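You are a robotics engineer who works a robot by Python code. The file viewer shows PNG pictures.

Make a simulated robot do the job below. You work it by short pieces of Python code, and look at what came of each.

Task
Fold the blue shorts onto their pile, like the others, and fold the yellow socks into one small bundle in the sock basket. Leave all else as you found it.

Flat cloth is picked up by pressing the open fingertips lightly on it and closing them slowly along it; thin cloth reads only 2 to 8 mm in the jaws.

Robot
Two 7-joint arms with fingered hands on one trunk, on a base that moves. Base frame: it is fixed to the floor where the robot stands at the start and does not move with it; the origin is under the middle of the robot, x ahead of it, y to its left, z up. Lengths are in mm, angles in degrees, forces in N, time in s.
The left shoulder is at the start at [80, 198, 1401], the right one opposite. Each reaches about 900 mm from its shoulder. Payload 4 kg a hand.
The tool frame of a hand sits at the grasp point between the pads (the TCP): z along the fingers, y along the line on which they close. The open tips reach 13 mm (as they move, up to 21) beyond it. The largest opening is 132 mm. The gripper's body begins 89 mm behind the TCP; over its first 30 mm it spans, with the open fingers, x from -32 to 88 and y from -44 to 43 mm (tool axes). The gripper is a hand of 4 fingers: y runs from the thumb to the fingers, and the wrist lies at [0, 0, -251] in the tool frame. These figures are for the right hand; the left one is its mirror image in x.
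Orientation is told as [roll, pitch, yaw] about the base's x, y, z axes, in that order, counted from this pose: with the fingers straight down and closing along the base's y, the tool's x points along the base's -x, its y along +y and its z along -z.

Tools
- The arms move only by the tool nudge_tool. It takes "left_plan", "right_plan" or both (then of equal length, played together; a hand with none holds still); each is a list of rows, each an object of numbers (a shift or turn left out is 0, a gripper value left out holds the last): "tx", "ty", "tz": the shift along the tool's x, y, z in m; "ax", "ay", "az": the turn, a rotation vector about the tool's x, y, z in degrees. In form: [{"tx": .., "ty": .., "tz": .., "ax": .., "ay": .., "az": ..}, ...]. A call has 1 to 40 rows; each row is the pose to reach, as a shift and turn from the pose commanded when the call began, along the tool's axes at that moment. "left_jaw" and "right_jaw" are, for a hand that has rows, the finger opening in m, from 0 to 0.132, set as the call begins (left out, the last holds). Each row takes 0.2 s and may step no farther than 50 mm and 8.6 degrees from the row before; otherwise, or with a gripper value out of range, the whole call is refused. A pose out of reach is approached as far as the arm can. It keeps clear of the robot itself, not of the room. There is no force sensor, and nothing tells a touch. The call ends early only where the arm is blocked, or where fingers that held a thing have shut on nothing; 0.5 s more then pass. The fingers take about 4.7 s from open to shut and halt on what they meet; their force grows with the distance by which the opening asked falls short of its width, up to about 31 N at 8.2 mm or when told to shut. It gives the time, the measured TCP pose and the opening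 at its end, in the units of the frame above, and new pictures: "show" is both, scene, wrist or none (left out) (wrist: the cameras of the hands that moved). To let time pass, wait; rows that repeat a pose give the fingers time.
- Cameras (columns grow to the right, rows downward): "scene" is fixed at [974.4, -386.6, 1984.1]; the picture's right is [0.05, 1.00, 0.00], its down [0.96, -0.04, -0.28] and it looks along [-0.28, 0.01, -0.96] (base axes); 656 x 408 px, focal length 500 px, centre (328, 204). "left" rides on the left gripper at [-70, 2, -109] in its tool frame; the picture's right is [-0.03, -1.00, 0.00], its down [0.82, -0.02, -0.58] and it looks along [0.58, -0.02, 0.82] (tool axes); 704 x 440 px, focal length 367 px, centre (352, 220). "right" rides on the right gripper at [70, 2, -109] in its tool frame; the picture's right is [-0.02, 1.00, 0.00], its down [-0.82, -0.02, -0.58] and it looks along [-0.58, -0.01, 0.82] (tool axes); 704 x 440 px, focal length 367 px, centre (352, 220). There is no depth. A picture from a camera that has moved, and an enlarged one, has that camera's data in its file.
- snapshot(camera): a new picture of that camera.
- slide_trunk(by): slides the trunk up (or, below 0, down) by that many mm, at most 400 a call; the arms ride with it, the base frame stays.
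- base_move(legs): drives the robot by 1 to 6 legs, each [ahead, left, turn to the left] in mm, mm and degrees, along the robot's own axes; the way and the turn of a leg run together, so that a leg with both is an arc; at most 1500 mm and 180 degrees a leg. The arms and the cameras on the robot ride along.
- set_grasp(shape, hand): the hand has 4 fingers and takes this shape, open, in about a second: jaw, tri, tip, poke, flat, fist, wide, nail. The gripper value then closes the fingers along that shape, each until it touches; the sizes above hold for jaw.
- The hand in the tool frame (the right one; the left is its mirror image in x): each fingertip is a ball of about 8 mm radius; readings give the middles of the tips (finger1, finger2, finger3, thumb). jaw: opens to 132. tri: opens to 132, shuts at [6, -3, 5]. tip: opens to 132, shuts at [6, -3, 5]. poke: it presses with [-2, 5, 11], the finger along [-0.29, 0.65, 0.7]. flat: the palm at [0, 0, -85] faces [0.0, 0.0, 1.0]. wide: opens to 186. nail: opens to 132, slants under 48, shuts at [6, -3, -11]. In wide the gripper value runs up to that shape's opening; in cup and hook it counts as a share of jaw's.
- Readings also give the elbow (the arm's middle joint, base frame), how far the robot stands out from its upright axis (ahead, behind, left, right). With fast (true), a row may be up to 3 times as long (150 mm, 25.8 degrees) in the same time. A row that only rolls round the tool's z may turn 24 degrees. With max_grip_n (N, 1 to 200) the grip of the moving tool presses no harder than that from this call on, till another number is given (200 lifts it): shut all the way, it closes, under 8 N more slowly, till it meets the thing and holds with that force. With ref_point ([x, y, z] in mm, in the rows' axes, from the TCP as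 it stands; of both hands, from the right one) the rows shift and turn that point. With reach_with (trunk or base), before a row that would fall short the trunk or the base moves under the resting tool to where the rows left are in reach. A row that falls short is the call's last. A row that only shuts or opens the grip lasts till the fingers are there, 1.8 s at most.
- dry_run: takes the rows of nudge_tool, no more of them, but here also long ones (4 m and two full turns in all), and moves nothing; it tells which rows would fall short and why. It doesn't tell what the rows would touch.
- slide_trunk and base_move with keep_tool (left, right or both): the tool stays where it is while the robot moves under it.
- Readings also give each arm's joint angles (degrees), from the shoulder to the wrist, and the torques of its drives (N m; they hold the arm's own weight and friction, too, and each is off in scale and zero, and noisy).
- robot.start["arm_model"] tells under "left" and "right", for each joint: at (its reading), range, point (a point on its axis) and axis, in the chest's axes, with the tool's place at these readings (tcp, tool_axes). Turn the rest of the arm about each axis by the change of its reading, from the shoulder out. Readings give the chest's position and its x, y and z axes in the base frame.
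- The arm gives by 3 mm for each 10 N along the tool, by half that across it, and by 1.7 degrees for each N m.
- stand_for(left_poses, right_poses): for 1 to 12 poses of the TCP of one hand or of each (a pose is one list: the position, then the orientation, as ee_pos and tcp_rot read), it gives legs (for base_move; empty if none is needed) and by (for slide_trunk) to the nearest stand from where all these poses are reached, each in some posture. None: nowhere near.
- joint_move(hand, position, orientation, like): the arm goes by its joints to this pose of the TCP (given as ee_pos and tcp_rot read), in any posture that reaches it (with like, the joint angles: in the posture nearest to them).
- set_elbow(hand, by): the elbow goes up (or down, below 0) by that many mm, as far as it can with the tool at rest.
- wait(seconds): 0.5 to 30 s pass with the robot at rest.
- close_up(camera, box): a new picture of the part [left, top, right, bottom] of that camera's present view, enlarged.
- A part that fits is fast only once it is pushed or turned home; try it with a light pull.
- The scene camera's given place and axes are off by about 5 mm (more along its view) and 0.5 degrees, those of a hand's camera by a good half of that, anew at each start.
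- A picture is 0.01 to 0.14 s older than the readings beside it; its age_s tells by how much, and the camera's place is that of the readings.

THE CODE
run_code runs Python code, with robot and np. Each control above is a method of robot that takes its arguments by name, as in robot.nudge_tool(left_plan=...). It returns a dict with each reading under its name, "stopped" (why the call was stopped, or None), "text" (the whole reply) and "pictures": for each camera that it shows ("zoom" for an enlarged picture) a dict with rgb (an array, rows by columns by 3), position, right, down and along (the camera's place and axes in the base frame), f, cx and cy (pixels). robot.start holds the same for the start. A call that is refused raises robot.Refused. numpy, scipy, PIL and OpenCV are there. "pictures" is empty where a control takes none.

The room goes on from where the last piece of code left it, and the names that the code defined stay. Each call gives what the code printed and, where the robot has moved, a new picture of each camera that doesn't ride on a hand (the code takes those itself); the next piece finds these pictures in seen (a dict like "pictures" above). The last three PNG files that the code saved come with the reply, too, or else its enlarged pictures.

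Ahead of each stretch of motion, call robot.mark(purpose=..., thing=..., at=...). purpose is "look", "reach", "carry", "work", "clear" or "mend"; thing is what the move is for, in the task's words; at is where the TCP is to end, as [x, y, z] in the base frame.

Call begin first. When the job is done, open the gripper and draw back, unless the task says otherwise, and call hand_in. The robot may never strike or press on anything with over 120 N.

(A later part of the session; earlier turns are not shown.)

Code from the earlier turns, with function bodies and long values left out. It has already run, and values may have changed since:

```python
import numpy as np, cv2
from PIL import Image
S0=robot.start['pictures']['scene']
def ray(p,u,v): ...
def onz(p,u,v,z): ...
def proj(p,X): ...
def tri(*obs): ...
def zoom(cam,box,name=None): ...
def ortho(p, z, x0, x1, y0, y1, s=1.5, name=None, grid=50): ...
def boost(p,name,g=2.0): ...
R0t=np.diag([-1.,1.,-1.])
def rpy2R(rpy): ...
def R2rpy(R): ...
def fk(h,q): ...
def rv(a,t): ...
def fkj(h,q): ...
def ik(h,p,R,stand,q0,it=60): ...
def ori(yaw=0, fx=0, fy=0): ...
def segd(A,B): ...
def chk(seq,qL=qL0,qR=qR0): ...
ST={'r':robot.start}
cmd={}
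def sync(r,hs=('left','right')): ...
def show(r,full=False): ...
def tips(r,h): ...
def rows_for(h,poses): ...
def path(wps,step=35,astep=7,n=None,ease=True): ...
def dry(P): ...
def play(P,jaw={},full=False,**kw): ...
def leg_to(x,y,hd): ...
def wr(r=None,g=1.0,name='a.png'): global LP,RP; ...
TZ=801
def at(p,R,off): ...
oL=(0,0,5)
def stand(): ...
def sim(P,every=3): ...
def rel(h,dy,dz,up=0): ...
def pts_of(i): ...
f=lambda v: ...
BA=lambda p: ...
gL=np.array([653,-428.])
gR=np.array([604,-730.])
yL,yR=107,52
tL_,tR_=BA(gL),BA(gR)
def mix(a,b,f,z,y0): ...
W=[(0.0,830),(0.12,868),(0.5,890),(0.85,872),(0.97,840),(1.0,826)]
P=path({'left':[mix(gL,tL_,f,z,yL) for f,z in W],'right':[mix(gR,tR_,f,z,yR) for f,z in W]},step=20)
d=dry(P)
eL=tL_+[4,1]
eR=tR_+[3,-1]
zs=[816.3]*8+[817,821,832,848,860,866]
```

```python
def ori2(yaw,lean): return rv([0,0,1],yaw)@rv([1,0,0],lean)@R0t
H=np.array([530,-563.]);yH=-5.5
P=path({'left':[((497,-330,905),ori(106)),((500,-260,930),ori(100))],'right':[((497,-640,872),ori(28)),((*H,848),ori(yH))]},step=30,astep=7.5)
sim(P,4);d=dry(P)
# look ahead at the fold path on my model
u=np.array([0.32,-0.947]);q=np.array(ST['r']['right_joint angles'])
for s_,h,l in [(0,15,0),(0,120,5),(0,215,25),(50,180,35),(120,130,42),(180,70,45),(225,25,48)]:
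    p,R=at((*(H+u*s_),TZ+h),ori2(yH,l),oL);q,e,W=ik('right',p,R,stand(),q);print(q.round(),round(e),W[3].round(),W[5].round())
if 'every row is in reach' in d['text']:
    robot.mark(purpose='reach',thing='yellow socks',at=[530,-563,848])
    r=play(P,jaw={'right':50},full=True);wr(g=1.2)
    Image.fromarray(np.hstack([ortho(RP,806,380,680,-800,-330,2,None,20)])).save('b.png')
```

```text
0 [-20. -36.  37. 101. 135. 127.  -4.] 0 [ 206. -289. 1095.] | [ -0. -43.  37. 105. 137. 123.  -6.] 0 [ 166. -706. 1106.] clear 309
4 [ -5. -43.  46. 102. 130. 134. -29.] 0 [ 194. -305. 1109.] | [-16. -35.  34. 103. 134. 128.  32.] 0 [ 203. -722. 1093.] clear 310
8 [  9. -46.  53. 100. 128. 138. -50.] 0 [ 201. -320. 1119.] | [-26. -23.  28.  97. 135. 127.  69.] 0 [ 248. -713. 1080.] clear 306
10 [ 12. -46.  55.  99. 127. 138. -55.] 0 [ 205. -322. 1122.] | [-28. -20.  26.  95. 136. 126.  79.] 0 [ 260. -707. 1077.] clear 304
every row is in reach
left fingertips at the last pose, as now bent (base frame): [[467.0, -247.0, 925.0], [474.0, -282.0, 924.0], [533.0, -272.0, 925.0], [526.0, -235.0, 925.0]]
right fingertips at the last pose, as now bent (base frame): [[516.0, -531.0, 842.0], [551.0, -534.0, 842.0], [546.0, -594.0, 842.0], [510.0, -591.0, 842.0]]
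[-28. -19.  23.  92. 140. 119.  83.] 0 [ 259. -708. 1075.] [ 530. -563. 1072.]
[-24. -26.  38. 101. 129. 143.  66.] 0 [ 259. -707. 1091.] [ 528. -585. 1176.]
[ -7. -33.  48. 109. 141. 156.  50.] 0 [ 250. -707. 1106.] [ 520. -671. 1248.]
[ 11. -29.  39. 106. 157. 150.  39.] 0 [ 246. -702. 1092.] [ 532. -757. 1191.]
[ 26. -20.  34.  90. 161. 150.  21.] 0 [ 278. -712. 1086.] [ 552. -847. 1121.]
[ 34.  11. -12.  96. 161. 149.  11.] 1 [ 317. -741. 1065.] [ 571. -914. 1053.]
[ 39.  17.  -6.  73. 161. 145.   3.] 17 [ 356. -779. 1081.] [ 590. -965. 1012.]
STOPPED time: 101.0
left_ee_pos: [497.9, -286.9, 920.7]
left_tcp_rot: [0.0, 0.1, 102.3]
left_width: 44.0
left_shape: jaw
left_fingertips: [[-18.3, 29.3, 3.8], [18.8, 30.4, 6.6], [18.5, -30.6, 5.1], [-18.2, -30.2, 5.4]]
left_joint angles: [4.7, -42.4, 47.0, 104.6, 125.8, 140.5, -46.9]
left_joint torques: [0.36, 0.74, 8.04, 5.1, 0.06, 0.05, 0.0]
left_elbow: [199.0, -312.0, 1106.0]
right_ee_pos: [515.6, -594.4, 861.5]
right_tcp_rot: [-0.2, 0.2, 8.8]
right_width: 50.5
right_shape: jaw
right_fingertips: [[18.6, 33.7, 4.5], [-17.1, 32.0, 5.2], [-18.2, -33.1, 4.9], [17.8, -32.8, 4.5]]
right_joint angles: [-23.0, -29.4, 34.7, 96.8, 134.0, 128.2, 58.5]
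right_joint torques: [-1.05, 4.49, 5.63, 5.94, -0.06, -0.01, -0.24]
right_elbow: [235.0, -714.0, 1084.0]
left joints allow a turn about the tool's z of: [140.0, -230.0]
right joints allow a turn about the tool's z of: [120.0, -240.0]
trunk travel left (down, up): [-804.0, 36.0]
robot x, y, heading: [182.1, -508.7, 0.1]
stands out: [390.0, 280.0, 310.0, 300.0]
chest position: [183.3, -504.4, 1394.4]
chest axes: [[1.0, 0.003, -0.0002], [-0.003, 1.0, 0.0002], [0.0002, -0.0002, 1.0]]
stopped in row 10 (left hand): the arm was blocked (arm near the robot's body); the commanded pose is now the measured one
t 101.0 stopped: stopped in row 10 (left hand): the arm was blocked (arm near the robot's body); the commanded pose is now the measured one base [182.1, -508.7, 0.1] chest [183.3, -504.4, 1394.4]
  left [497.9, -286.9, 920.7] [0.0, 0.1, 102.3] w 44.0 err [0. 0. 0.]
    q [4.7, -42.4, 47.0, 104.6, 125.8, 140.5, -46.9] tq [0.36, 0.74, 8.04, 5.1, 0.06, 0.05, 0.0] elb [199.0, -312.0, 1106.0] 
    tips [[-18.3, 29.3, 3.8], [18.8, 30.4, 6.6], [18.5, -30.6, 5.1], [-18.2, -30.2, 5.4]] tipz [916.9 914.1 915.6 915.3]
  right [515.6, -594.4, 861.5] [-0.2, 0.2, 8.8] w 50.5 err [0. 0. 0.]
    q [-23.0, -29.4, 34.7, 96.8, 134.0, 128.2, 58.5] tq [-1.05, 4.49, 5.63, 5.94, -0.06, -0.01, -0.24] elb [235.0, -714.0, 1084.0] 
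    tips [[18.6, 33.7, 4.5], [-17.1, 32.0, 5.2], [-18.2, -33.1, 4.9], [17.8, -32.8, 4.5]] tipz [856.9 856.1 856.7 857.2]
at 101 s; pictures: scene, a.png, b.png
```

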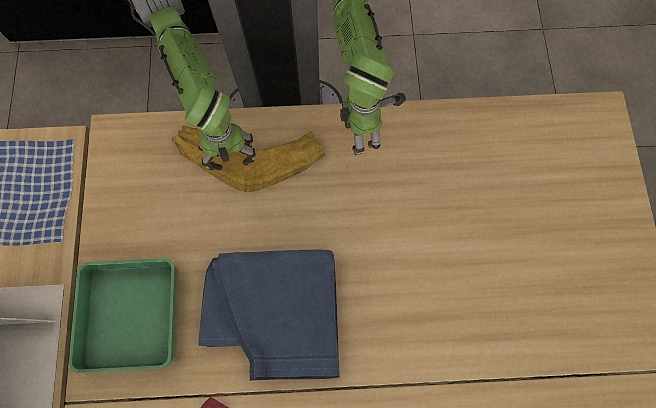

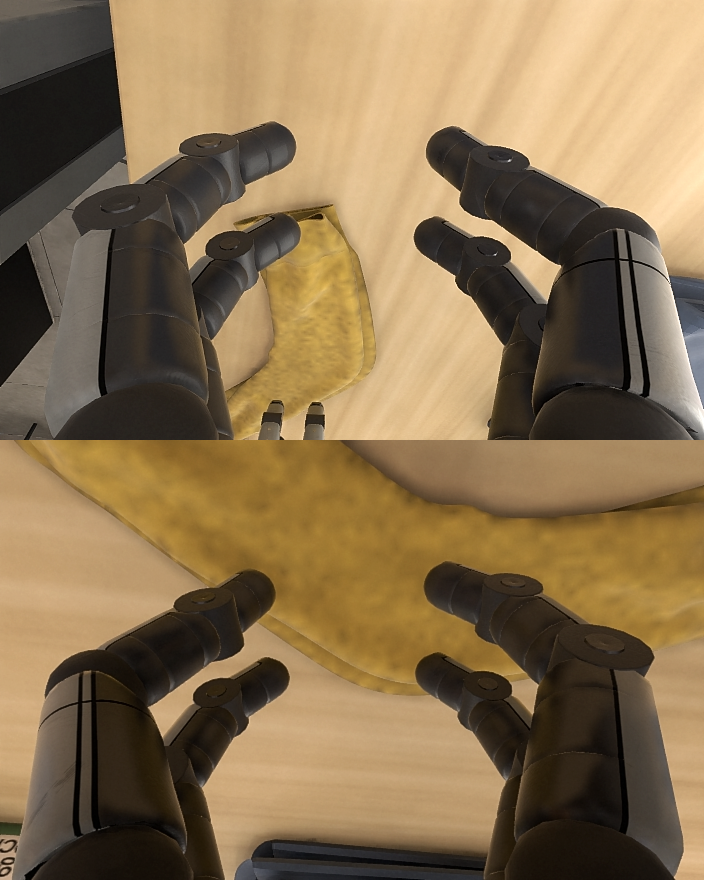

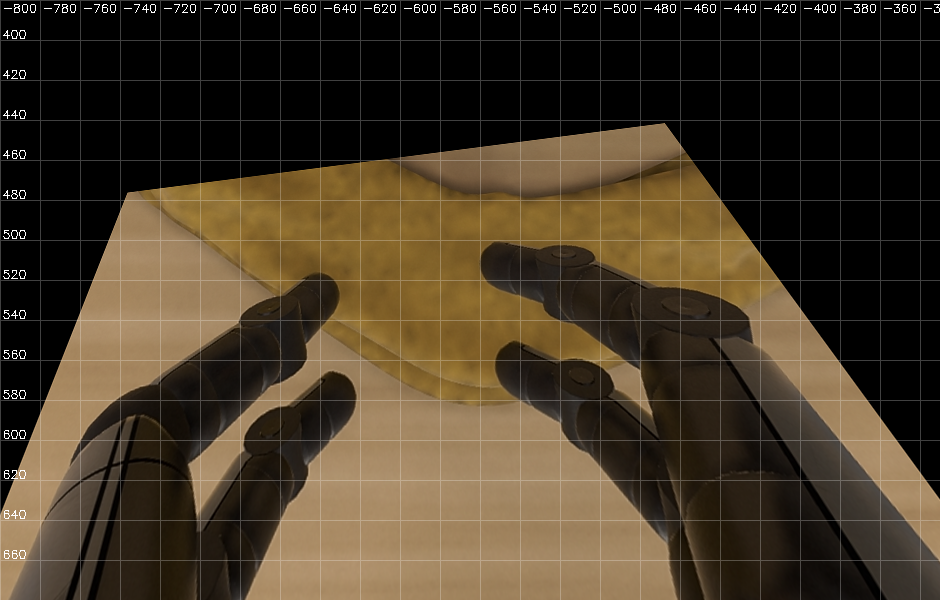

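```python
H=np.array([529,-563.])
P=path({'right':[((526,-567,842),ori(-3)),((*H,824),ori(yH)),((*H,814),ori(yH))]},step=14)
d=dry(P)
robot.mark(purpose='reach',thing='yellow socks',at=[529,-563,814])
r=play(P,full=True)
if not r['stopped'] and 1.5<r['right_ee_pos'][2]-814<6:
    r=play({'right':[((*H,814.6),ori(yH))]*12},jaw={'right':0},full=True)
wr(g=1.2)
ortho(zoom('scene',[140,100,360,270]),806,380,780,-830,-330,2,'b.png');
```

```text
every row is in reach
right fingertips at the last pose, as now bent (base frame): [[515.0, -528.0, 809.0], [551.0, -533.0, 809.0], [544.0, -598.0, 809.0], [509.0, -594.0, 809.0]]
t 103.1 stopped: None base [182.0, -508.7, 0.1] chest [183.2, -503.7, 1394.5]
  left [497.8, -286.5, 920.5] [0.0, 0.2, 102.4] w 44.0 err [-0.1  0.4 -0.2]
    q [4.8, -42.4, 46.9, 104.6, 125.9, 140.4, -46.8] tq [0.17, 0.98, 8.22, 4.81, 0.01, 0.12, -0.07] elb [199.0, -312.0, 1106.0] 
    tips [[-18.3, 29.3, 3.8], [18.8, 30.4, 6.6], [18.5, -30.6, 5.1], [-18.2, -30.2, 5.4]] tipz [916.6 914.  915.5 915. ]
  right [530.3, -562.4, 817.2] [0.2, -0.2, -5.3] w 51.0 err [1.3 0.6 3.2]
    q [-27.3, -20.4, 25.5, 90.8, 140.4, 117.7, 83.2] tq [-0.21, 2.82, 3.92, 4.3, -0.13, -0.15, -0.19] elb [257.0, -705.0, 1073.0] 
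    tips [[18.6, 33.7, 4.5], [-17.1, 32.0, 5.2], [-18.2, -33.1, 4.9], [17.8, -32.8, 4.5]] tipz [812.8 812.2 812.2 812.5]
t 108.2 stopped: None base [182.0, -508.7, 0.1] chest [183.4, -503.7, 1394.5]
  left [498.0, -286.6, 920.6] [0.0, 0.2, 102.4] w 44.0 err [ 0.1  0.3 -0.1]
    q [4.8, -42.4, 46.9, 104.6, 125.8, 140.5, -46.8] tq [0.12, 1.08, 8.09, 4.94, 0.04, 0.04, -0.05] elb [199.0, -312.0, 1106.0] 
    tips [[-18.3, 29.3, 3.8], [18.8, 30.4, 6.6], [18.5, -30.6, 5.1], [-18.2, -30.2, 5.4]] tipz [916.7 914.1 915.6 915.1]
  right [530.4, -562.8, 817.4] [0.1, -0.2, -5.3] w 3.0 err [1.4 0.2 2.8]
    q [-27.3, -20.5, 25.5, 90.9, 140.3, 117.8, 83.1] tq [-1.21, 3.16, 4.09, 4.05, 0.0, 0.08, -0.16] elb [257.0, -705.0, 1073.0] 
    tips [[17.5, 12.5, 4.1], [-19.0, 10.3, 5.5], [-18.0, -8.4, 5.3], [18.1, -6.5, 4.4]] tipz [813.3 812.  812.1 812.9]
at 108 s; pictures: scene, a.png, b.png
```

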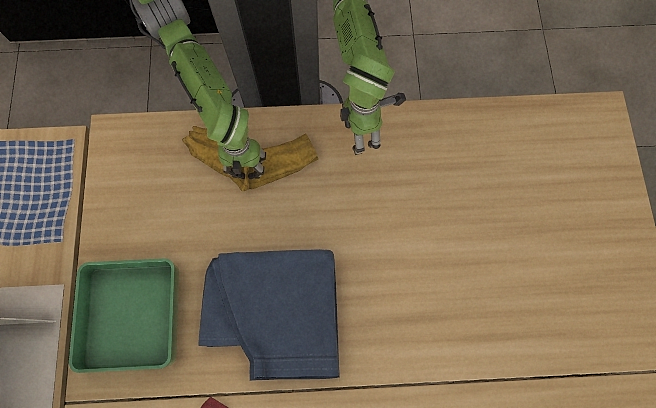

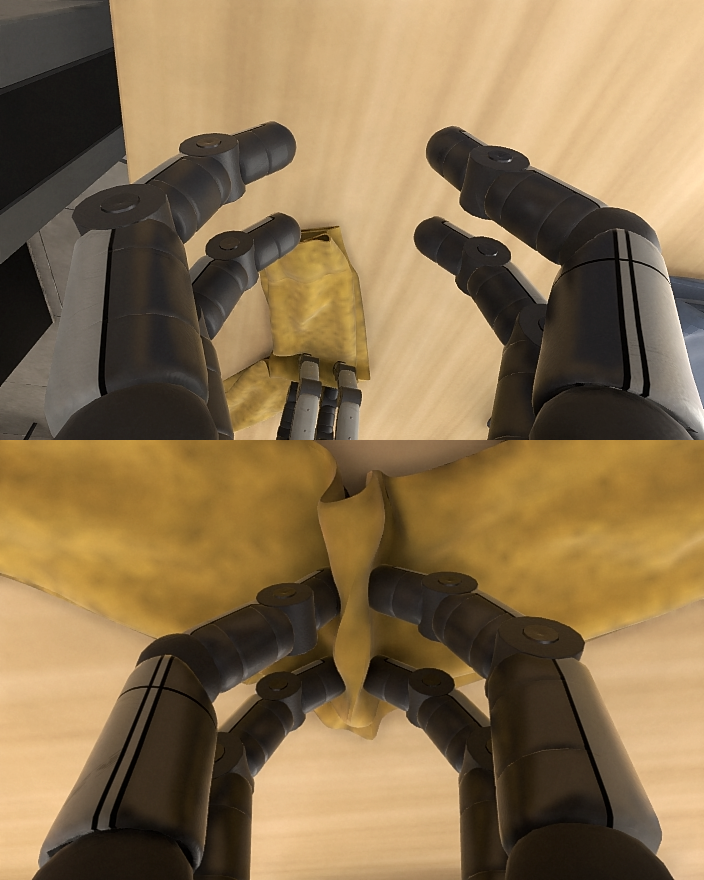

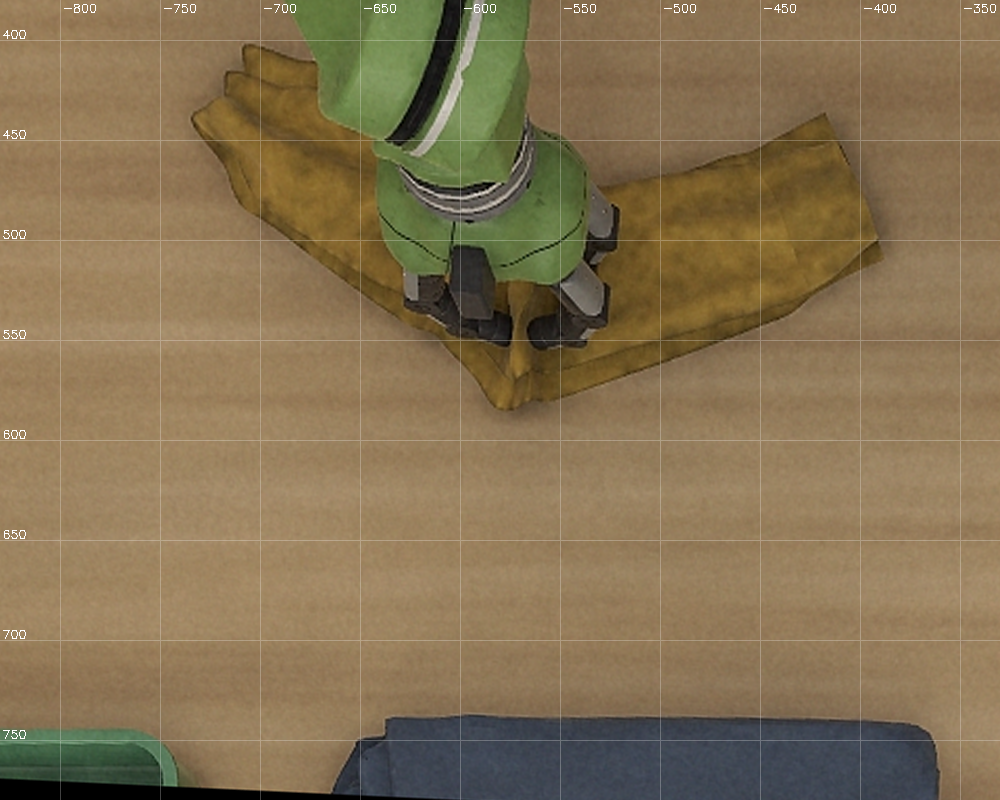

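```python
def hp(s_,h,l): return at((*(H+u*s_),TZ+h),ori2(yH,l),oL)
P0=[((*H,z),ori(yH)) for z in (816.5,818.5,821,826)]
save=cmd['right'];cmd['right']=P0[-1]
P=path({'right':[hp(-4,110,6),hp(-8,205,22)]},step=28);cmd['right']=save
P={'right':P0+P['right']};sim(P,4);d=dry(P)
if 'every row is in reach' in d['text']:
    robot.mark(purpose='work',thing='yellow socks',at=[float(v) for v in P['right'][-1][0]])
    r=play(P,full=True);wr(g=1.2)
    boost(zoom('scene',[130,60,400,230]),'b.png',1.3)
```

```text
0 [  6. -42.  47. 104. 126. 140. -48.] 0 [ 199. -316. 1106.] | [-28. -20.  25.  90. 140. 118.  84.] 0 [ 258. -708. 1073.] clear 278
4 [  6. -42.  47. 104. 126. 140. -48.] 0 [ 199. -316. 1106.] | [-28. -22.  28.  93. 138. 122.  81.] 0 [ 257. -709. 1076.] clear 278
8 [  6. -42.  47. 104. 126. 140. -48.] 0 [ 199. -316. 1106.] | [-22. -30.  41. 102. 134. 141.  66.] 0 [ 252. -710. 1092.] clear 274
12 [  6. -42.  47. 104. 126. 140. -48.] 0 [ 199. -316. 1106.] | [-12. -35.  51. 107. 139. 153.  55.] 0 [ 249. -708. 1106.] clear 272
every row is in reach
right fingertips at the last pose, as now bent (base frame): [[510.0, -543.0, 1012.0], [546.0, -548.0, 1010.0], [544.0, -565.0, 1003.0], [508.0, -560.0, 1004.0]]
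t 111.2 stopped: None base [182.0, -508.7, 0.1] chest [183.9, -504.0, 1394.4]
  left [498.3, -286.7, 920.6] [0.1, 0.2, 102.4] w 44.0 err [ 0.4  0.2 -0.1]
    q [4.8, -42.4, 47.0, 104.6, 125.8, 140.5, -46.8] tq [0.05, 0.91, 7.97, 4.95, 0.06, 0.02, -0.04] elb [199.0, -312.0, 1106.0] 
    tips [[-18.3, 29.3, 3.8], [18.8, 30.4, 6.6], [18.5, -30.6, 5.1], [-18.2, -30.2, 5.4]] tipz [916.8 914.1 915.5 915.1]
  right [526.7, -556.8, 1011.4] [21.7, -0.2, -5.3] w 3.2 err [0.4 0.5 0.8]
    q [-11.5, -35.3, 51.4, 107.5, 137.9, 153.8, 53.2] tq [-0.23, 3.67, 6.28, 5.57, 0.48, 0.3, -0.13] elb [248.0, -705.0, 1106.0] 
    tips [[18.2, 12.3, 5.3], [-17.9, 11.0, 4.8], [-17.6, -7.9, 4.3], [18.1, -5.2, 3.8]] tipz [1011.  1011.1 1004.5 1005.9]
at 113 s; pictures: scene, a.png, b.png
```

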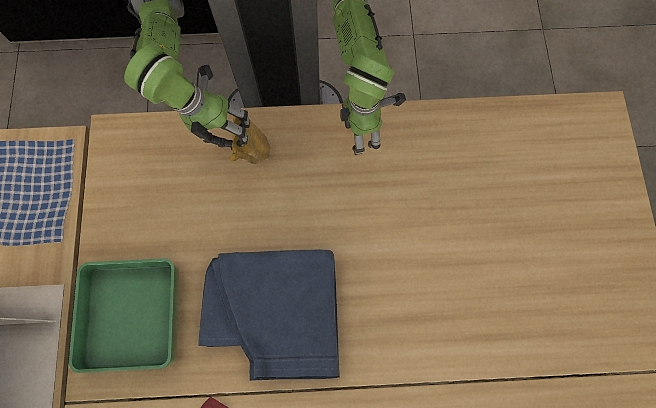

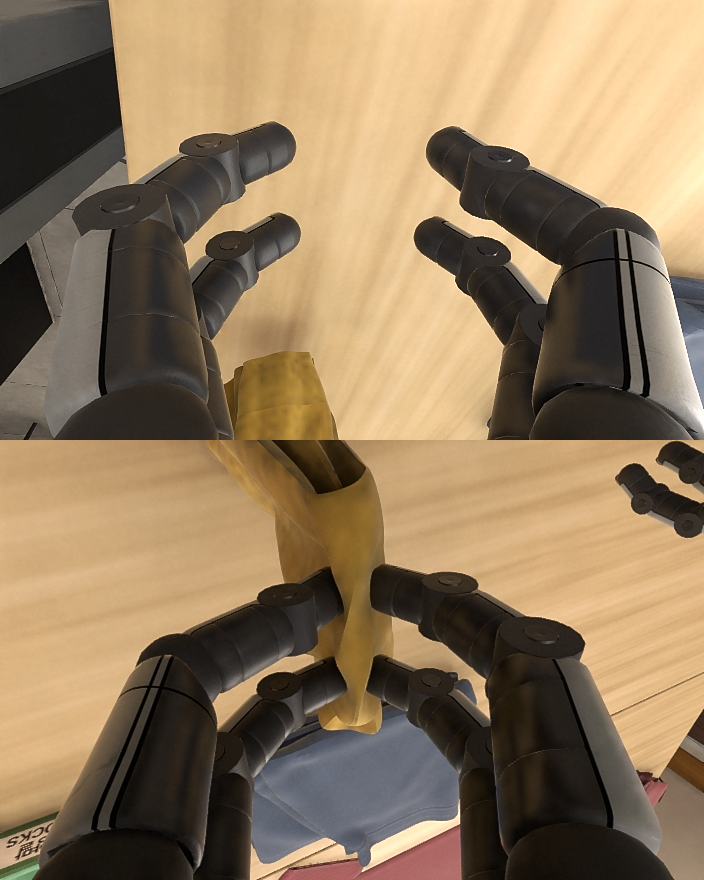

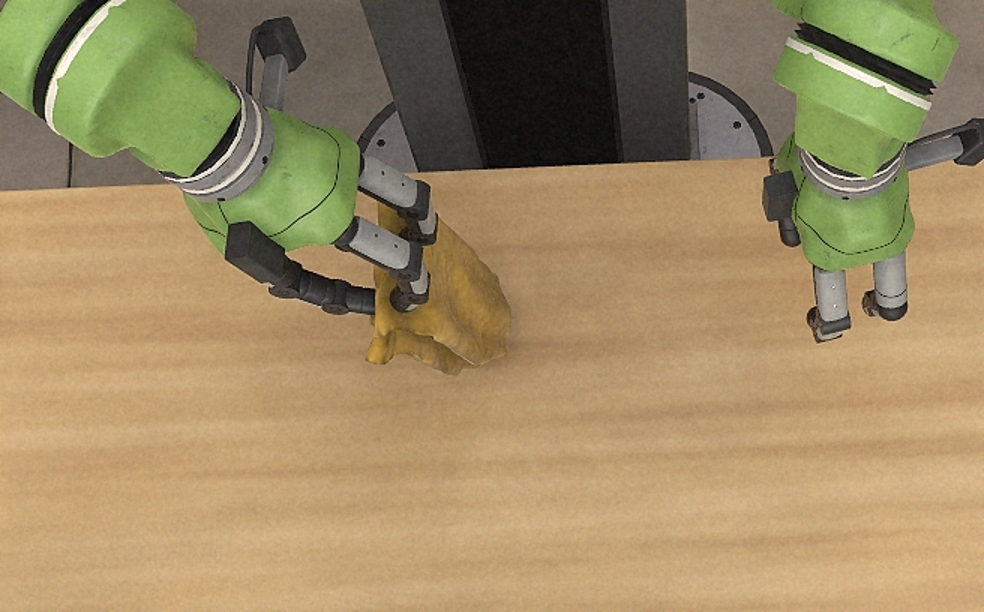

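```python
Zl=zoom('left',[190,330,370,440]);boost(Zl,'a.png',1.3)
Zs=zoom('scene',[205,100,295,175]);boost(Zs,'b.png',1.6)
Zr=zoom('right',[180,0,420,150]);boost(Zr,'c.png',1.6)
for uv in [(312,352),(246,361),(226,385)]:
    o,d=ray(LP,*uv);print(uv,[(o+d*(z-o[2])/d[2]).round() for z in (850,830,810)])
for uv in [(268,157),(256,164),(238,118)]:
    print(uv,[onz(S0,*uv,z).round() for z in (850,830,810)])
```

```text
(312, 352) [array([ 512., -476.,  850.]), array([ 515., -505.,  830.]), array([ 519., -534.,  810.])]
(246, 361) [array([ 461., -501.,  850.]), array([ 459., -533.,  830.]), array([ 457., -565.,  810.])]
(226, 385) [array([ 447., -542.,  850.]), array([ 443., -578.,  830.]), array([ 439., -614.,  810.])]
(268, 157) [array([ 515., -511.,  850.]), array([ 506., -513.,  830.]), array([ 498., -516.,  810.])]
(256, 164) [array([ 531., -541.,  850.]), array([ 524., -543.,  830.]), array([ 516., -546.,  810.])]
(238, 118) [array([ 407., -585.,  850.]), array([ 397., -588.,  830.]), array([ 387., -592.,  810.])]
at 113 s; pictures: a.png, b.png, c.png
```

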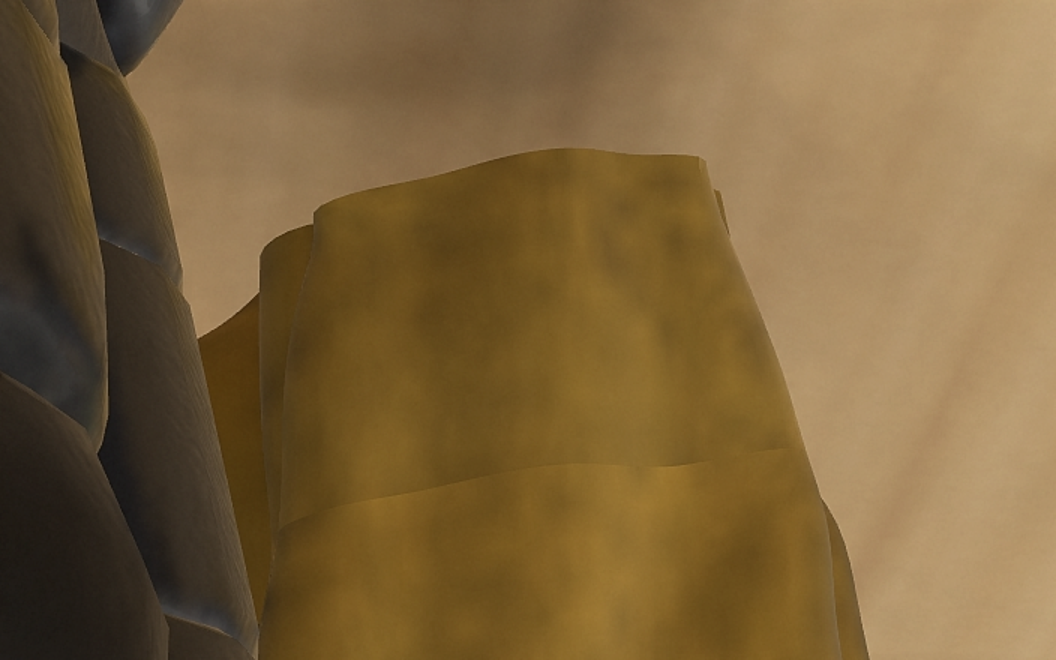

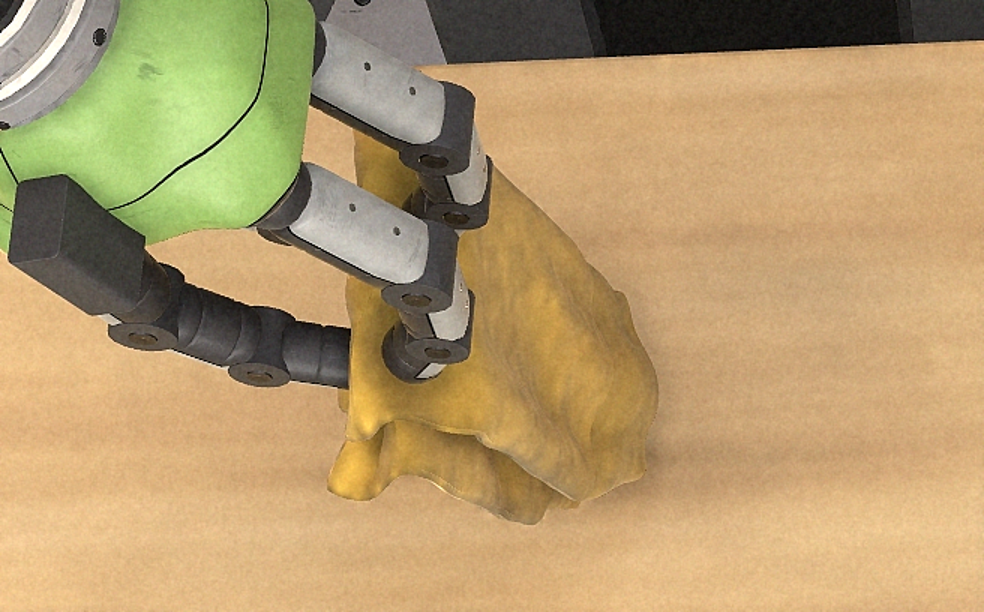

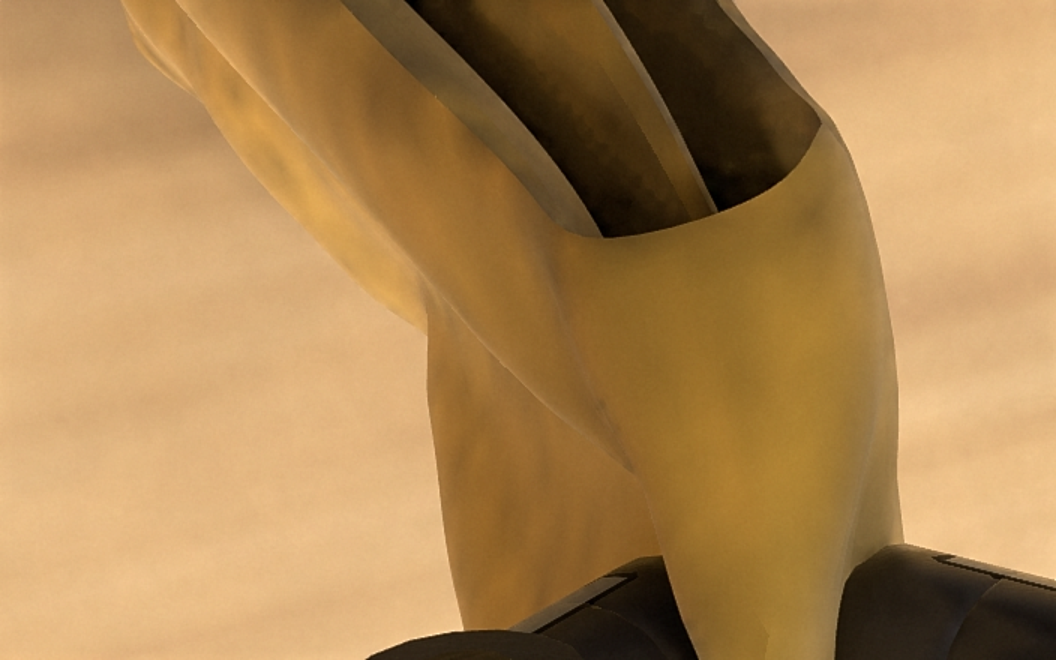

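```python
for Lf in (42,38,34):
    P=path({'right':[hp(15,190,27),hp(70,170,33),hp(128,133,Lf-3),hp(182,80,Lf),hp(226,26,Lf)]},step=22)
    d=dry(P)
    if 'every row is in reach' in d['text']:break
sim(P,4);print(Lf)
if 'every row is in reach' in d['text']:
    robot.mark(purpose='work',thing='yellow socks',at=[float(v) for v in P['right'][-1][0]])
    r=play(P,full=True);wr(g=1.2)
    ortho(zoom('scene',[110,100,330,270]),808,380,780,-900,-400,2,'b.png');
```

```text
every row is in reach
right fingertips at the last pose, as now bent (base frame): [[585.0, -766.0, 836.0], [621.0, -771.0, 835.0], [619.0, -785.0, 823.0], [584.0, -780.0, 824.0]]
0 [  6. -43.  47. 104. 126. 140. -48.] 0 [ 199. -316. 1106.] | [ -8. -34.  48. 109. 143. 151.  53.] 0 [ 246. -708. 1101.] clear 280
4 [  6. -43.  47. 104. 126. 140. -48.] 0 [ 199. -316. 1106.] | [ 14. -30.  44.  99. 154. 151.  34.] 0 [ 254. -703. 1095.] clear 355
8 [  6. -43.  47. 104. 126. 140. -48.] 0 [ 199. -316. 1106.] | [ 28. -21.  40.  83. 159. 150.  19.] 0 [ 289. -718. 1091.] clear 360
12 [  6. -43.  47. 104. 126. 140. -48.] 0 [ 199. -316. 1106.] | [ 35.  -0.  14.  79. 161. 145.  11.] 0 [ 325. -748. 1073.] clear 393
15 [  6. -43.  47. 104. 126. 140. -48.] 0 [ 199. -316. 1106.] | [ 37.  18. -12.  82. 161. 141.   9.] 7 [ 346. -767. 1071.] clear 394
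42
t 117.0 stopped: None base [182.0, -508.7, 0.1] chest [184.7, -504.9, 1390.6]
  left [498.8, -287.3, 920.5] [0.1, 0.1, 102.4] w 44.0 err [ 0.9 -0.4 -0.2]
    q [4.8, -44.2, 50.1, 103.2, 126.1, 140.1, -46.5] tq [0.17, 0.91, 8.21, 4.9, 0.04, 0.05, -0.04] elb [198.0, -312.0, 1107.0] 
    tips [[-18.3, 29.3, 3.8], [18.8, 30.4, 6.6], [18.5, -30.6, 5.1], [-18.2, -30.2, 5.4]] tipz [916.7 914.  915.4 915. ]
  right [602.0, -779.7, 831.4] [41.8, -0.2, -5.3] w 3.5 err [1.  0.7 0.7]
    q [37.5, 3.2, 17.2, 65.2, 165.0, 136.5, 10.8] tq [-0.95, 10.37, 6.59, 5.49, 0.72, 0.68, -0.23] elb [345.0, -763.0, 1078.0] 
    tips [[18.2, 13.7, 5.1], [-17.5, 9.5, 4.4], [-17.6, -7.9, 4.3], [17.3, -5.9, 3.7]] tipz [836.7 834.5 823.  824.6]
at 117 s; pictures: scene, a.png, b.png
```

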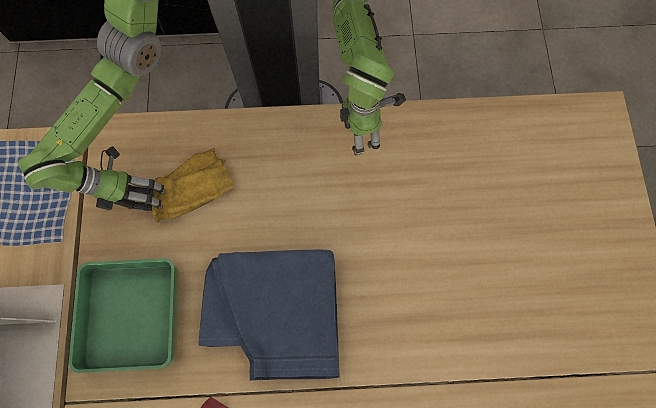

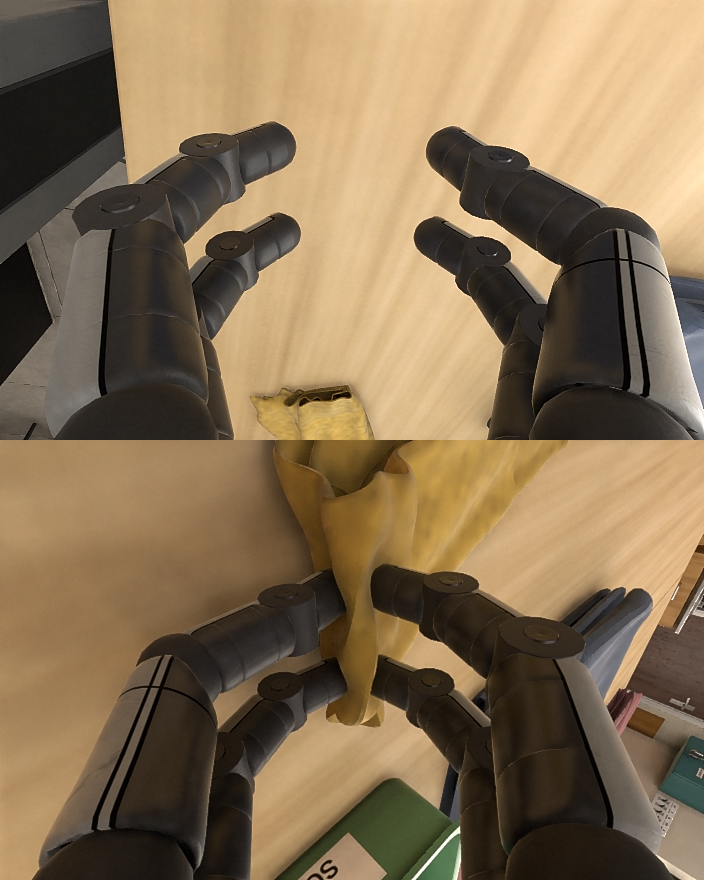

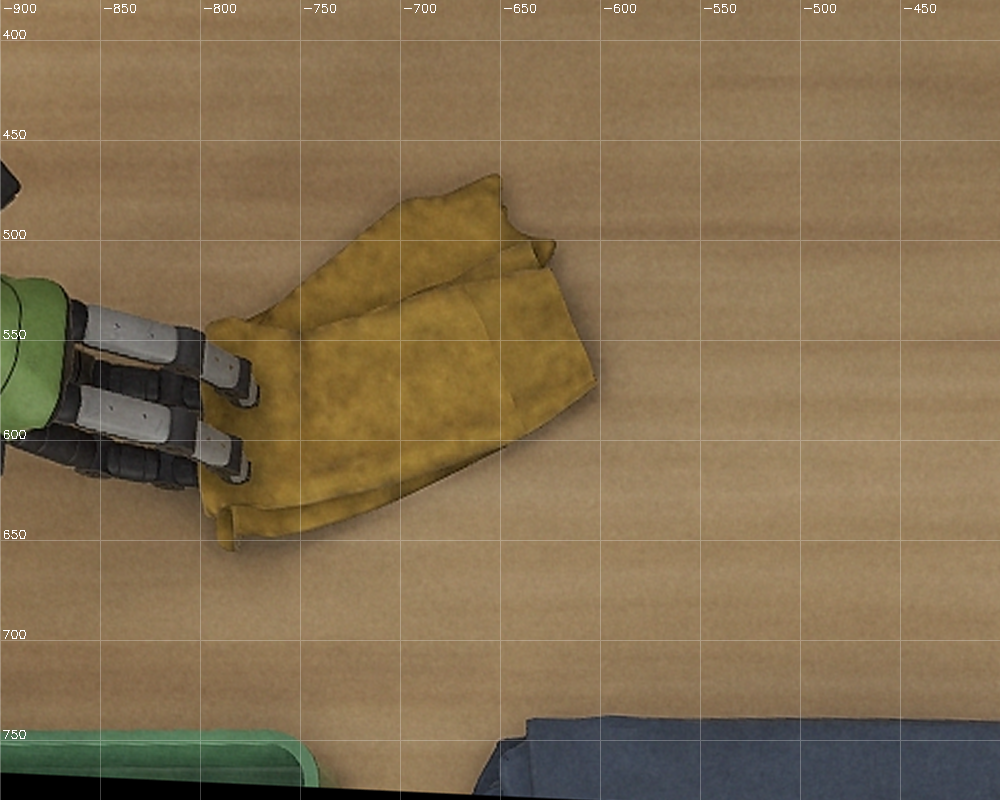

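```python
robot.mark(purpose='clear',thing='yellow socks',at=[598,-805,875])
P0=[rel('right',dy,dz) for dy,dz in [(1,0),(3,0),(5,0),(7,0),(9,-1),(10,-6),(11,-18),(13,-34)]]
save=cmd['right'];cmd['right']=P0[-1]
P=path({'right':[((590,-790,885),ori2(2,28)),((566,-716,868),ori(22))]},step=26,astep=7.5);cmd['right']=save
P={'right':P0+P['right']};sim(P,4);d=dry(P)
if 'every row is in reach' in d['text']:
    r=play(P,jaw={'right':56},full=True);wr(g=1.2)
    ortho(zoom('scene',[110,100,330,270]),812,380,780,-900,-400,2,'b.png');
    ortho(RP,812,450,700,-850,-560,3,'c.png',20);
```

```text
0 [  6. -44.  50. 103. 126. 140. -47.] 0 [ 199. -316. 1107.] | [ 37.  17. -12.  83. 161. 142.   9.] 5 [ 345. -765. 1067.] clear 394
4 [  6. -44.  50. 103. 126. 140. -47.] 0 [ 199. -316. 1107.] | [ 36.  17. -12.  85. 161. 143.  10.] 4 [ 342. -762. 1066.] clear 394
8 [  6. -44.  50. 103. 126. 140. -47.] 0 [ 199. -316. 1107.] | [ 37.  16. -10.  91. 149. 156.   0.] 0 [ 342. -765. 1066.] clear 394
12 [  6. -44.  50. 103. 126. 140. -47.] 0 [ 199. -316. 1107.] | [ 23.  -4.  14.  98. 130. 155.  -4.] 0 [ 311. -726. 1065.] clear 390
16 [  6. -44.  50. 103. 126. 140. -47.] 0 [ 199. -316. 1107.] | [  2. -11.  10. 109. 127. 139.  13.] 0 [ 265. -705. 1058.] clear 390
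every row is in reach
right fingertips at the last pose, as now bent (base frame): [[545.0, -711.0, 863.0], [580.0, -700.0, 864.0], [586.0, -717.0, 865.0], [552.0, -728.0, 865.0]]
t 120.9 stopped: None base [182.0, -508.7, 0.1] chest [184.2, -504.2, 1390.6]
  left [498.6, -287.2, 921.0] [0.1, 0.2, 102.4] w 44.0 err [ 0.7 -0.3  0.3]
    q [4.7, -44.3, 50.2, 103.1, 126.0, 140.3, -46.6] tq [0.29, 0.83, 8.13, 4.94, 0.06, 0.04, -0.05] elb [199.0, -312.0, 1107.0] 
    tips [[-18.3, 29.3, 3.8], [18.8, 30.4, 6.6], [18.5, -30.6, 5.1], [-18.2, -30.2, 5.4]] tipz [917.2 914.5 915.9 915.5]
  right [566.1, -715.2, 868.7] [-0.1, -0.1, 22.1] w 56.5 err [0.1 0.8 0.7]
    q [2.8, -21.9, 30.4, 97.0, 130.9, 133.2, 16.2] tq [-0.62, 5.49, 6.3, 6.11, -0.04, 0.11, -0.26] elb [261.0, -701.0, 1074.0] 
    tips [[18.1, 34.9, 5.1], [-18.6, 35.8, 4.5], [-17.5, -35.2, 4.9], [18.3, -36.6, 4.5]] tipz [863.5 864.2 863.9 864.2]
at 121 s; pictures: scene, a.png, b.png, c.png
```

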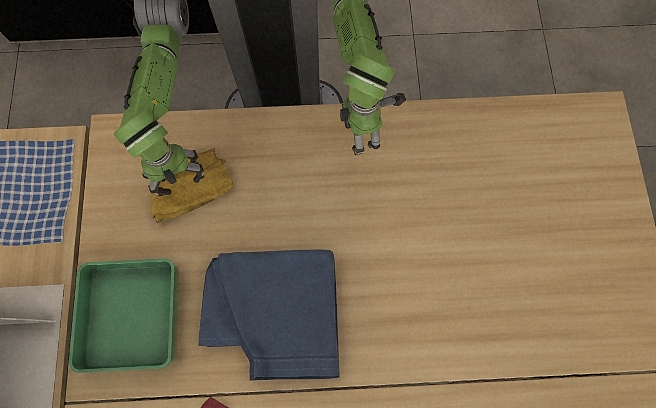

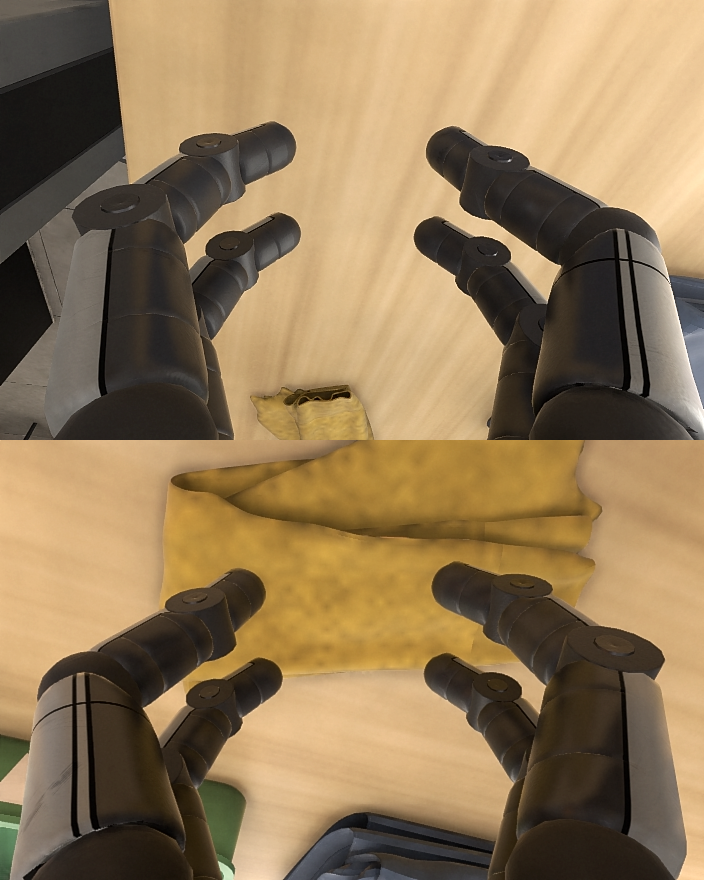

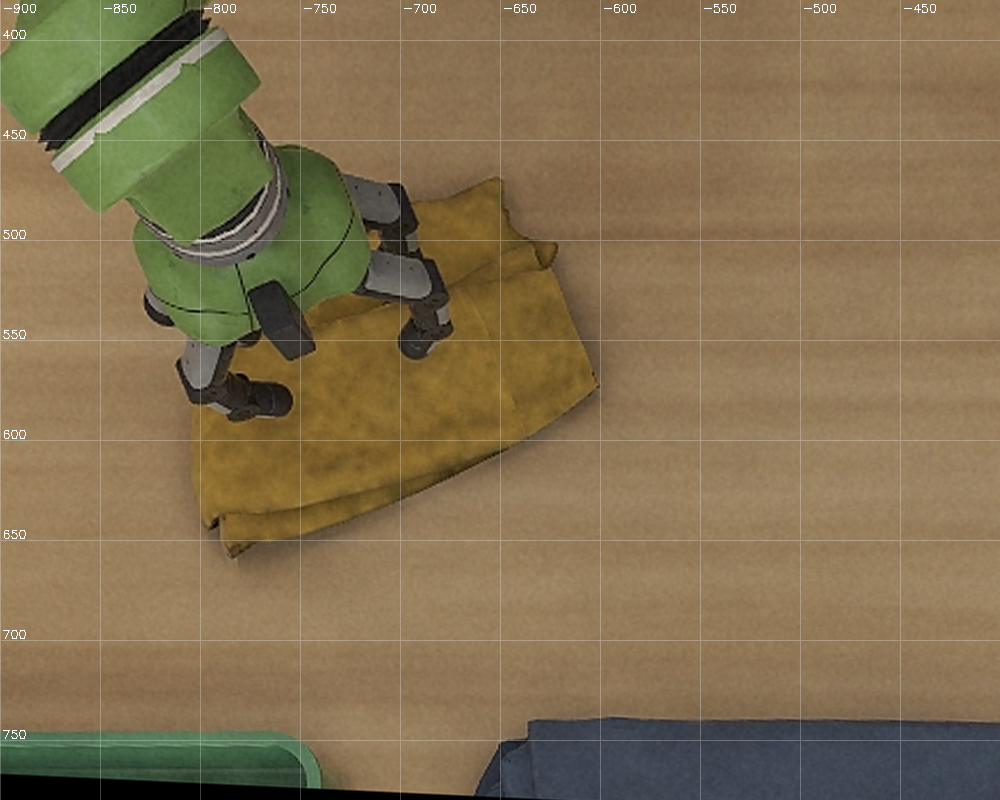

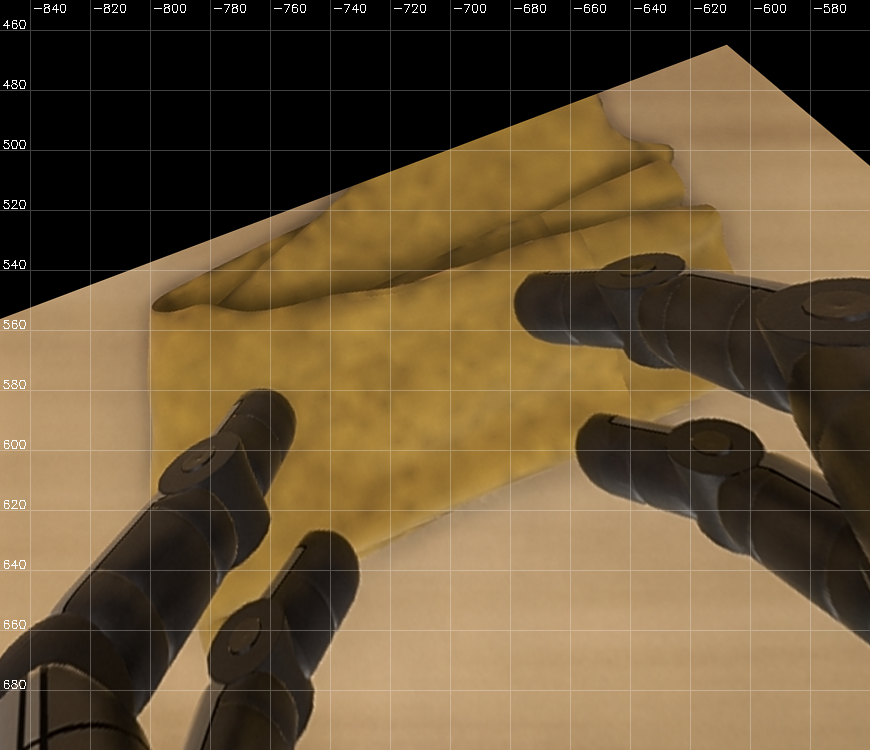

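```python
G=np.array([568,-708.]);yG=22
robot.mark(purpose='reach',thing='yellow socks',at=[568,-708,818])
P=path({'right':[((567.5,-709,836),ori(yG)),((*G,818),ori(yG))]},step=14)
r=play(P,full=True)
if not r['stopped'] and 2<r['right_ee_pos'][2]-818<6.5:
    r=play({'right':[((*G,818.3),ori(yG))]*13},jaw={'right':0},full=True)
wr(g=1.2)
ortho(zoom('scene',[110,100,330,270]),812,380,780,-900,-400,2,'b.png');
```

```text
t 122.5 stopped: None base [182.0, -508.7, 0.1] chest [183.1, -503.9, 1390.7]
  left [497.9, -287.0, 921.1] [0.0, 0.2, 102.4] w 44.0 err [ 0.  -0.1  0.4]
    q [4.7, -44.2, 50.1, 103.1, 126.1, 140.2, -46.5] tq [0.17, 1.01, 8.16, 4.91, 0.05, 0.03, -0.04] elb [199.0, -312.0, 1107.0] 
    tips [[-18.3, 29.3, 3.8], [18.8, 30.4, 6.6], [18.5, -30.6, 5.1], [-18.2, -30.2, 5.4]] tipz [917.2 914.6 916.1 915.6]
  right [568.5, -707.3, 821.0] [-0.1, -0.2, 22.0] w 56.5 err [0.5 0.7 3. ]
    q [1.3, -18.2, 22.7, 93.3, 138.8, 120.6, 25.6] tq [-1.28, 4.29, 4.88, 5.07, 0.17, -0.03, -0.2] elb [260.0, -701.0, 1066.9] 
    tips [[18.1, 34.9, 5.1], [-18.6, 35.8, 4.5], [-17.5, -35.2, 4.9], [18.3, -36.6, 4.5]] tipz [815.8 816.5 816.2 816.5]
t 127.6 stopped: None base [182.0, -508.7, 0.1] chest [183.7, -503.9, 1390.6]
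  left [498.3, -287.0, 921.1] [0.0, 0.2, 102.4] w 44.0 err [ 0.4 -0.1  0.4]
    q [4.7, -44.3, 50.2, 103.1, 126.0, 140.3, -46.6] tq [0.16, 1.06, 8.05, 4.94, 0.05, 0.04, -0.05] elb [199.0, -312.0, 1107.0] 
    tips [[-18.3, 29.3, 3.8], [18.8, 30.4, 6.6], [18.5, -30.6, 5.1], [-18.2, -30.2, 5.4]] tipz [917.2 914.6 916.1 915.6]
  right [569.5, -707.2, 821.2] [-0.1, -0.3, 22.1] w 7.2 err [1.5 0.8 2.9]
    q [1.3, -18.2, 22.7, 93.4, 138.8, 120.6, 25.6] tq [-0.99, 3.59, 4.28, 4.44, 0.05, 0.15, -0.2] elb [260.0, -701.0, 1066.9] 
    tips [[18.1, 14.7, 3.9], [-17.8, 10.2, 5.5], [-18.3, -12.0, 4.4], [19.3, -9.0, 4.6]] tipz [817.2 815.8 816.9 816.5]
at 128 s; pictures: scene, a.png, b.png
```

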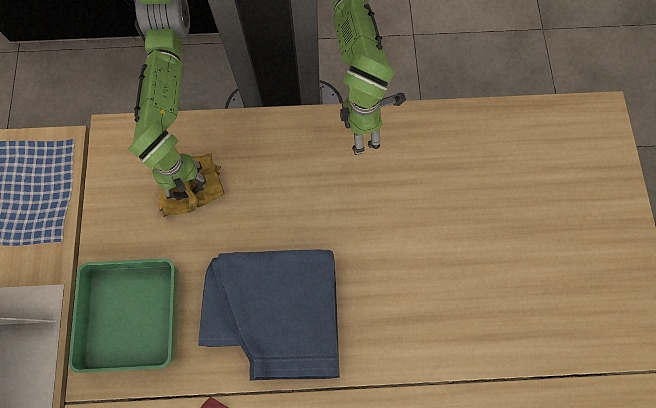

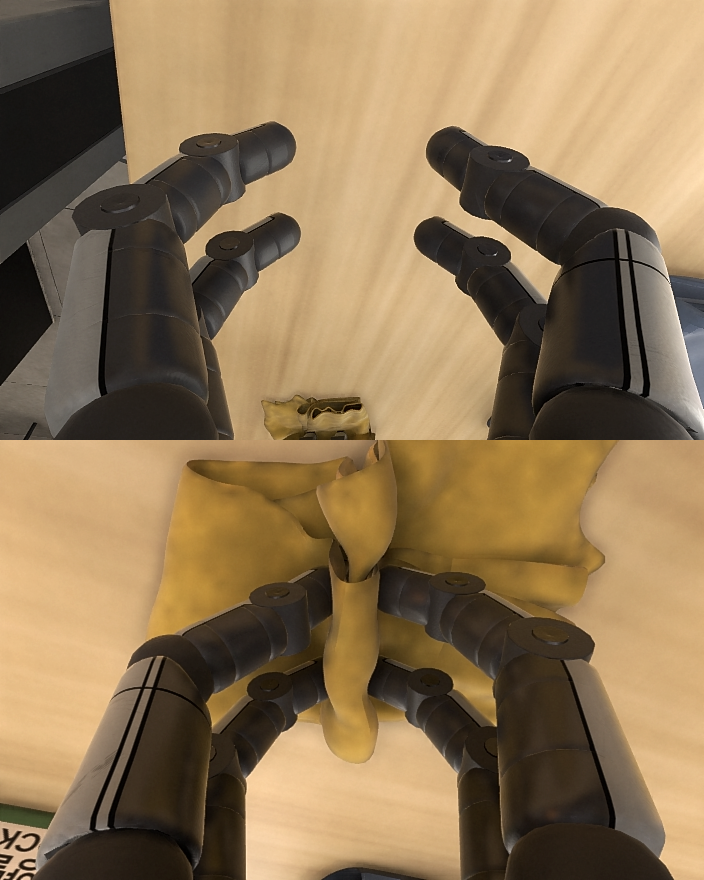

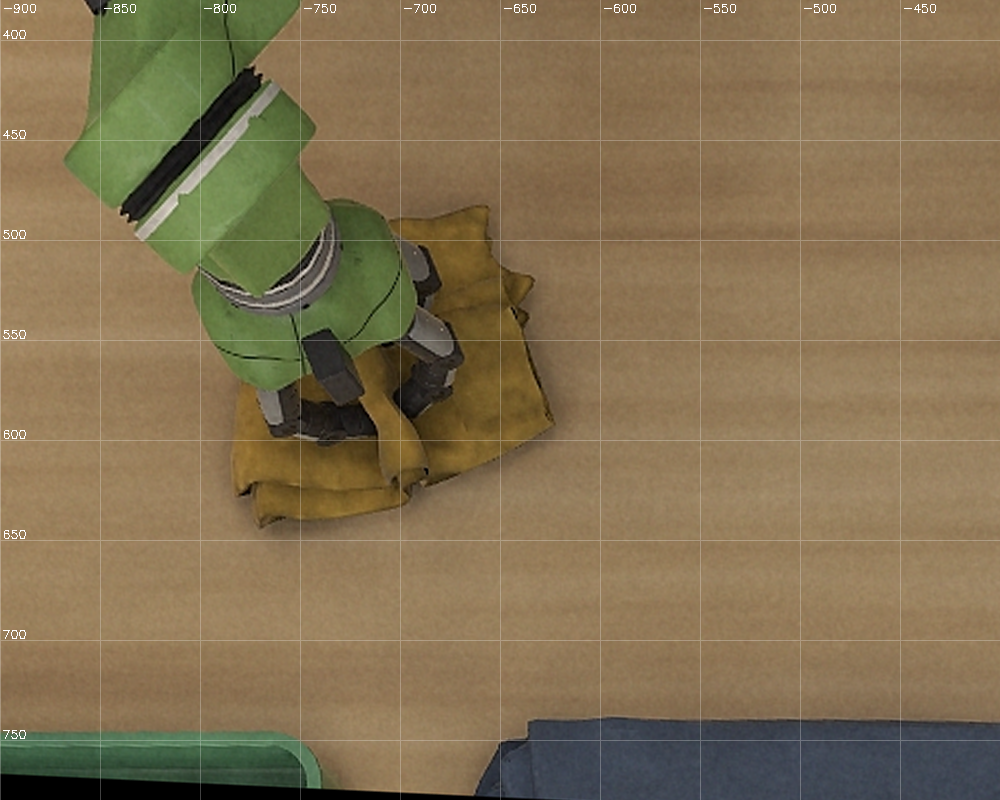

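```python
P0=[((*G,z),ori(yG)) for z in (820,822,825,831)]
save=cmd['right'];cmd['right']=P0[-1]
P=path({'right':[((574,-711,895),ori(28,2)),((640,-748,960),ori(52,16))]},step=28);cmd['right']=save
P={'right':P0+P['right']};sim(P,4);d=dry(P)
if 'every row is in reach' in d['text']:
    robot.mark(purpose='carry',thing='yellow socks',at=[640,-748,960])
    r=play(P,full=True);wr(g=1.2)
    boost(zoom('scene',[50,120,290,390]),'b.png',1.3)
```

```text
0 [  6. -44.  50. 103. 126. 140. -47.] 0 [ 199. -316. 1107.] | [  1. -18.  22.  93. 139. 121.  26.] 0 [ 261. -705. 1067.] clear 388
4 [  6. -44.  50. 103. 126. 140. -47.] 0 [ 199. -316. 1107.] | [  1. -20.  26.  95. 135. 126.  22.] 0 [ 260. -705. 1070.] clear 387
8 [  6. -44.  50. 103. 126. 140. -47.] 0 [ 199. -316. 1107.] | [  2. -25.  37. 102. 128. 136.   0.] 0 [ 264. -705. 1082.] clear 384
12 [  6. -44.  50. 103. 126. 140. -47.] 0 [ 199. -316. 1107.] | [  8. -21.  39. 101. 136. 129. -16.] 0 [ 289. -709. 1085.] clear 379
every row is in reach
right fingertips at the last pose, as now bent (base frame): [[620.0, -753.0, 951.0], [645.0, -728.0, 957.0], [661.0, -741.0, 962.0], [638.0, -768.0, 955.0]]
t 130.7 stopped: None base [182.0, -508.7, 0.1] chest [184.4, -504.3, 1390.6]
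  left [498.7, -287.3, 921.0] [0.1, 0.1, 102.4] w 44.0 err [ 0.8 -0.4  0.3]
    q [4.7, -44.3, 50.2, 103.2, 126.0, 140.3, -46.6] tq [0.09, 0.96, 8.23, 4.87, 0.04, 0.07, -0.04] elb [199.0, -312.0, 1107.0] 
    tips [[-18.3, 29.3, 3.8], [18.8, 30.4, 6.6], [18.5, -30.6, 5.1], [-18.2, -30.2, 5.4]] tipz [917.2 914.5 915.9 915.5]
  right [641.1, -747.4, 960.5] [-12.8, -9.9, 52.9] w 7.2 err [1.1 0.6 0.5]
    q [8.7, -21.1, 39.1, 101.1, 135.8, 129.4, -16.0] tq [-0.83, 7.2, 6.6, 5.72, 0.06, -0.24, -0.37] elb [288.9, -705.0, 1085.0] 
    tips [[17.6, 13.4, 4.2], [-18.2, 9.9, 4.2], [-18.3, -12.0, 4.4], [20.6, -9.9, 4.7]] tipz [950.5 957.4 962.  954.6]
at 132 s; pictures: scene, a.png, b.png
```

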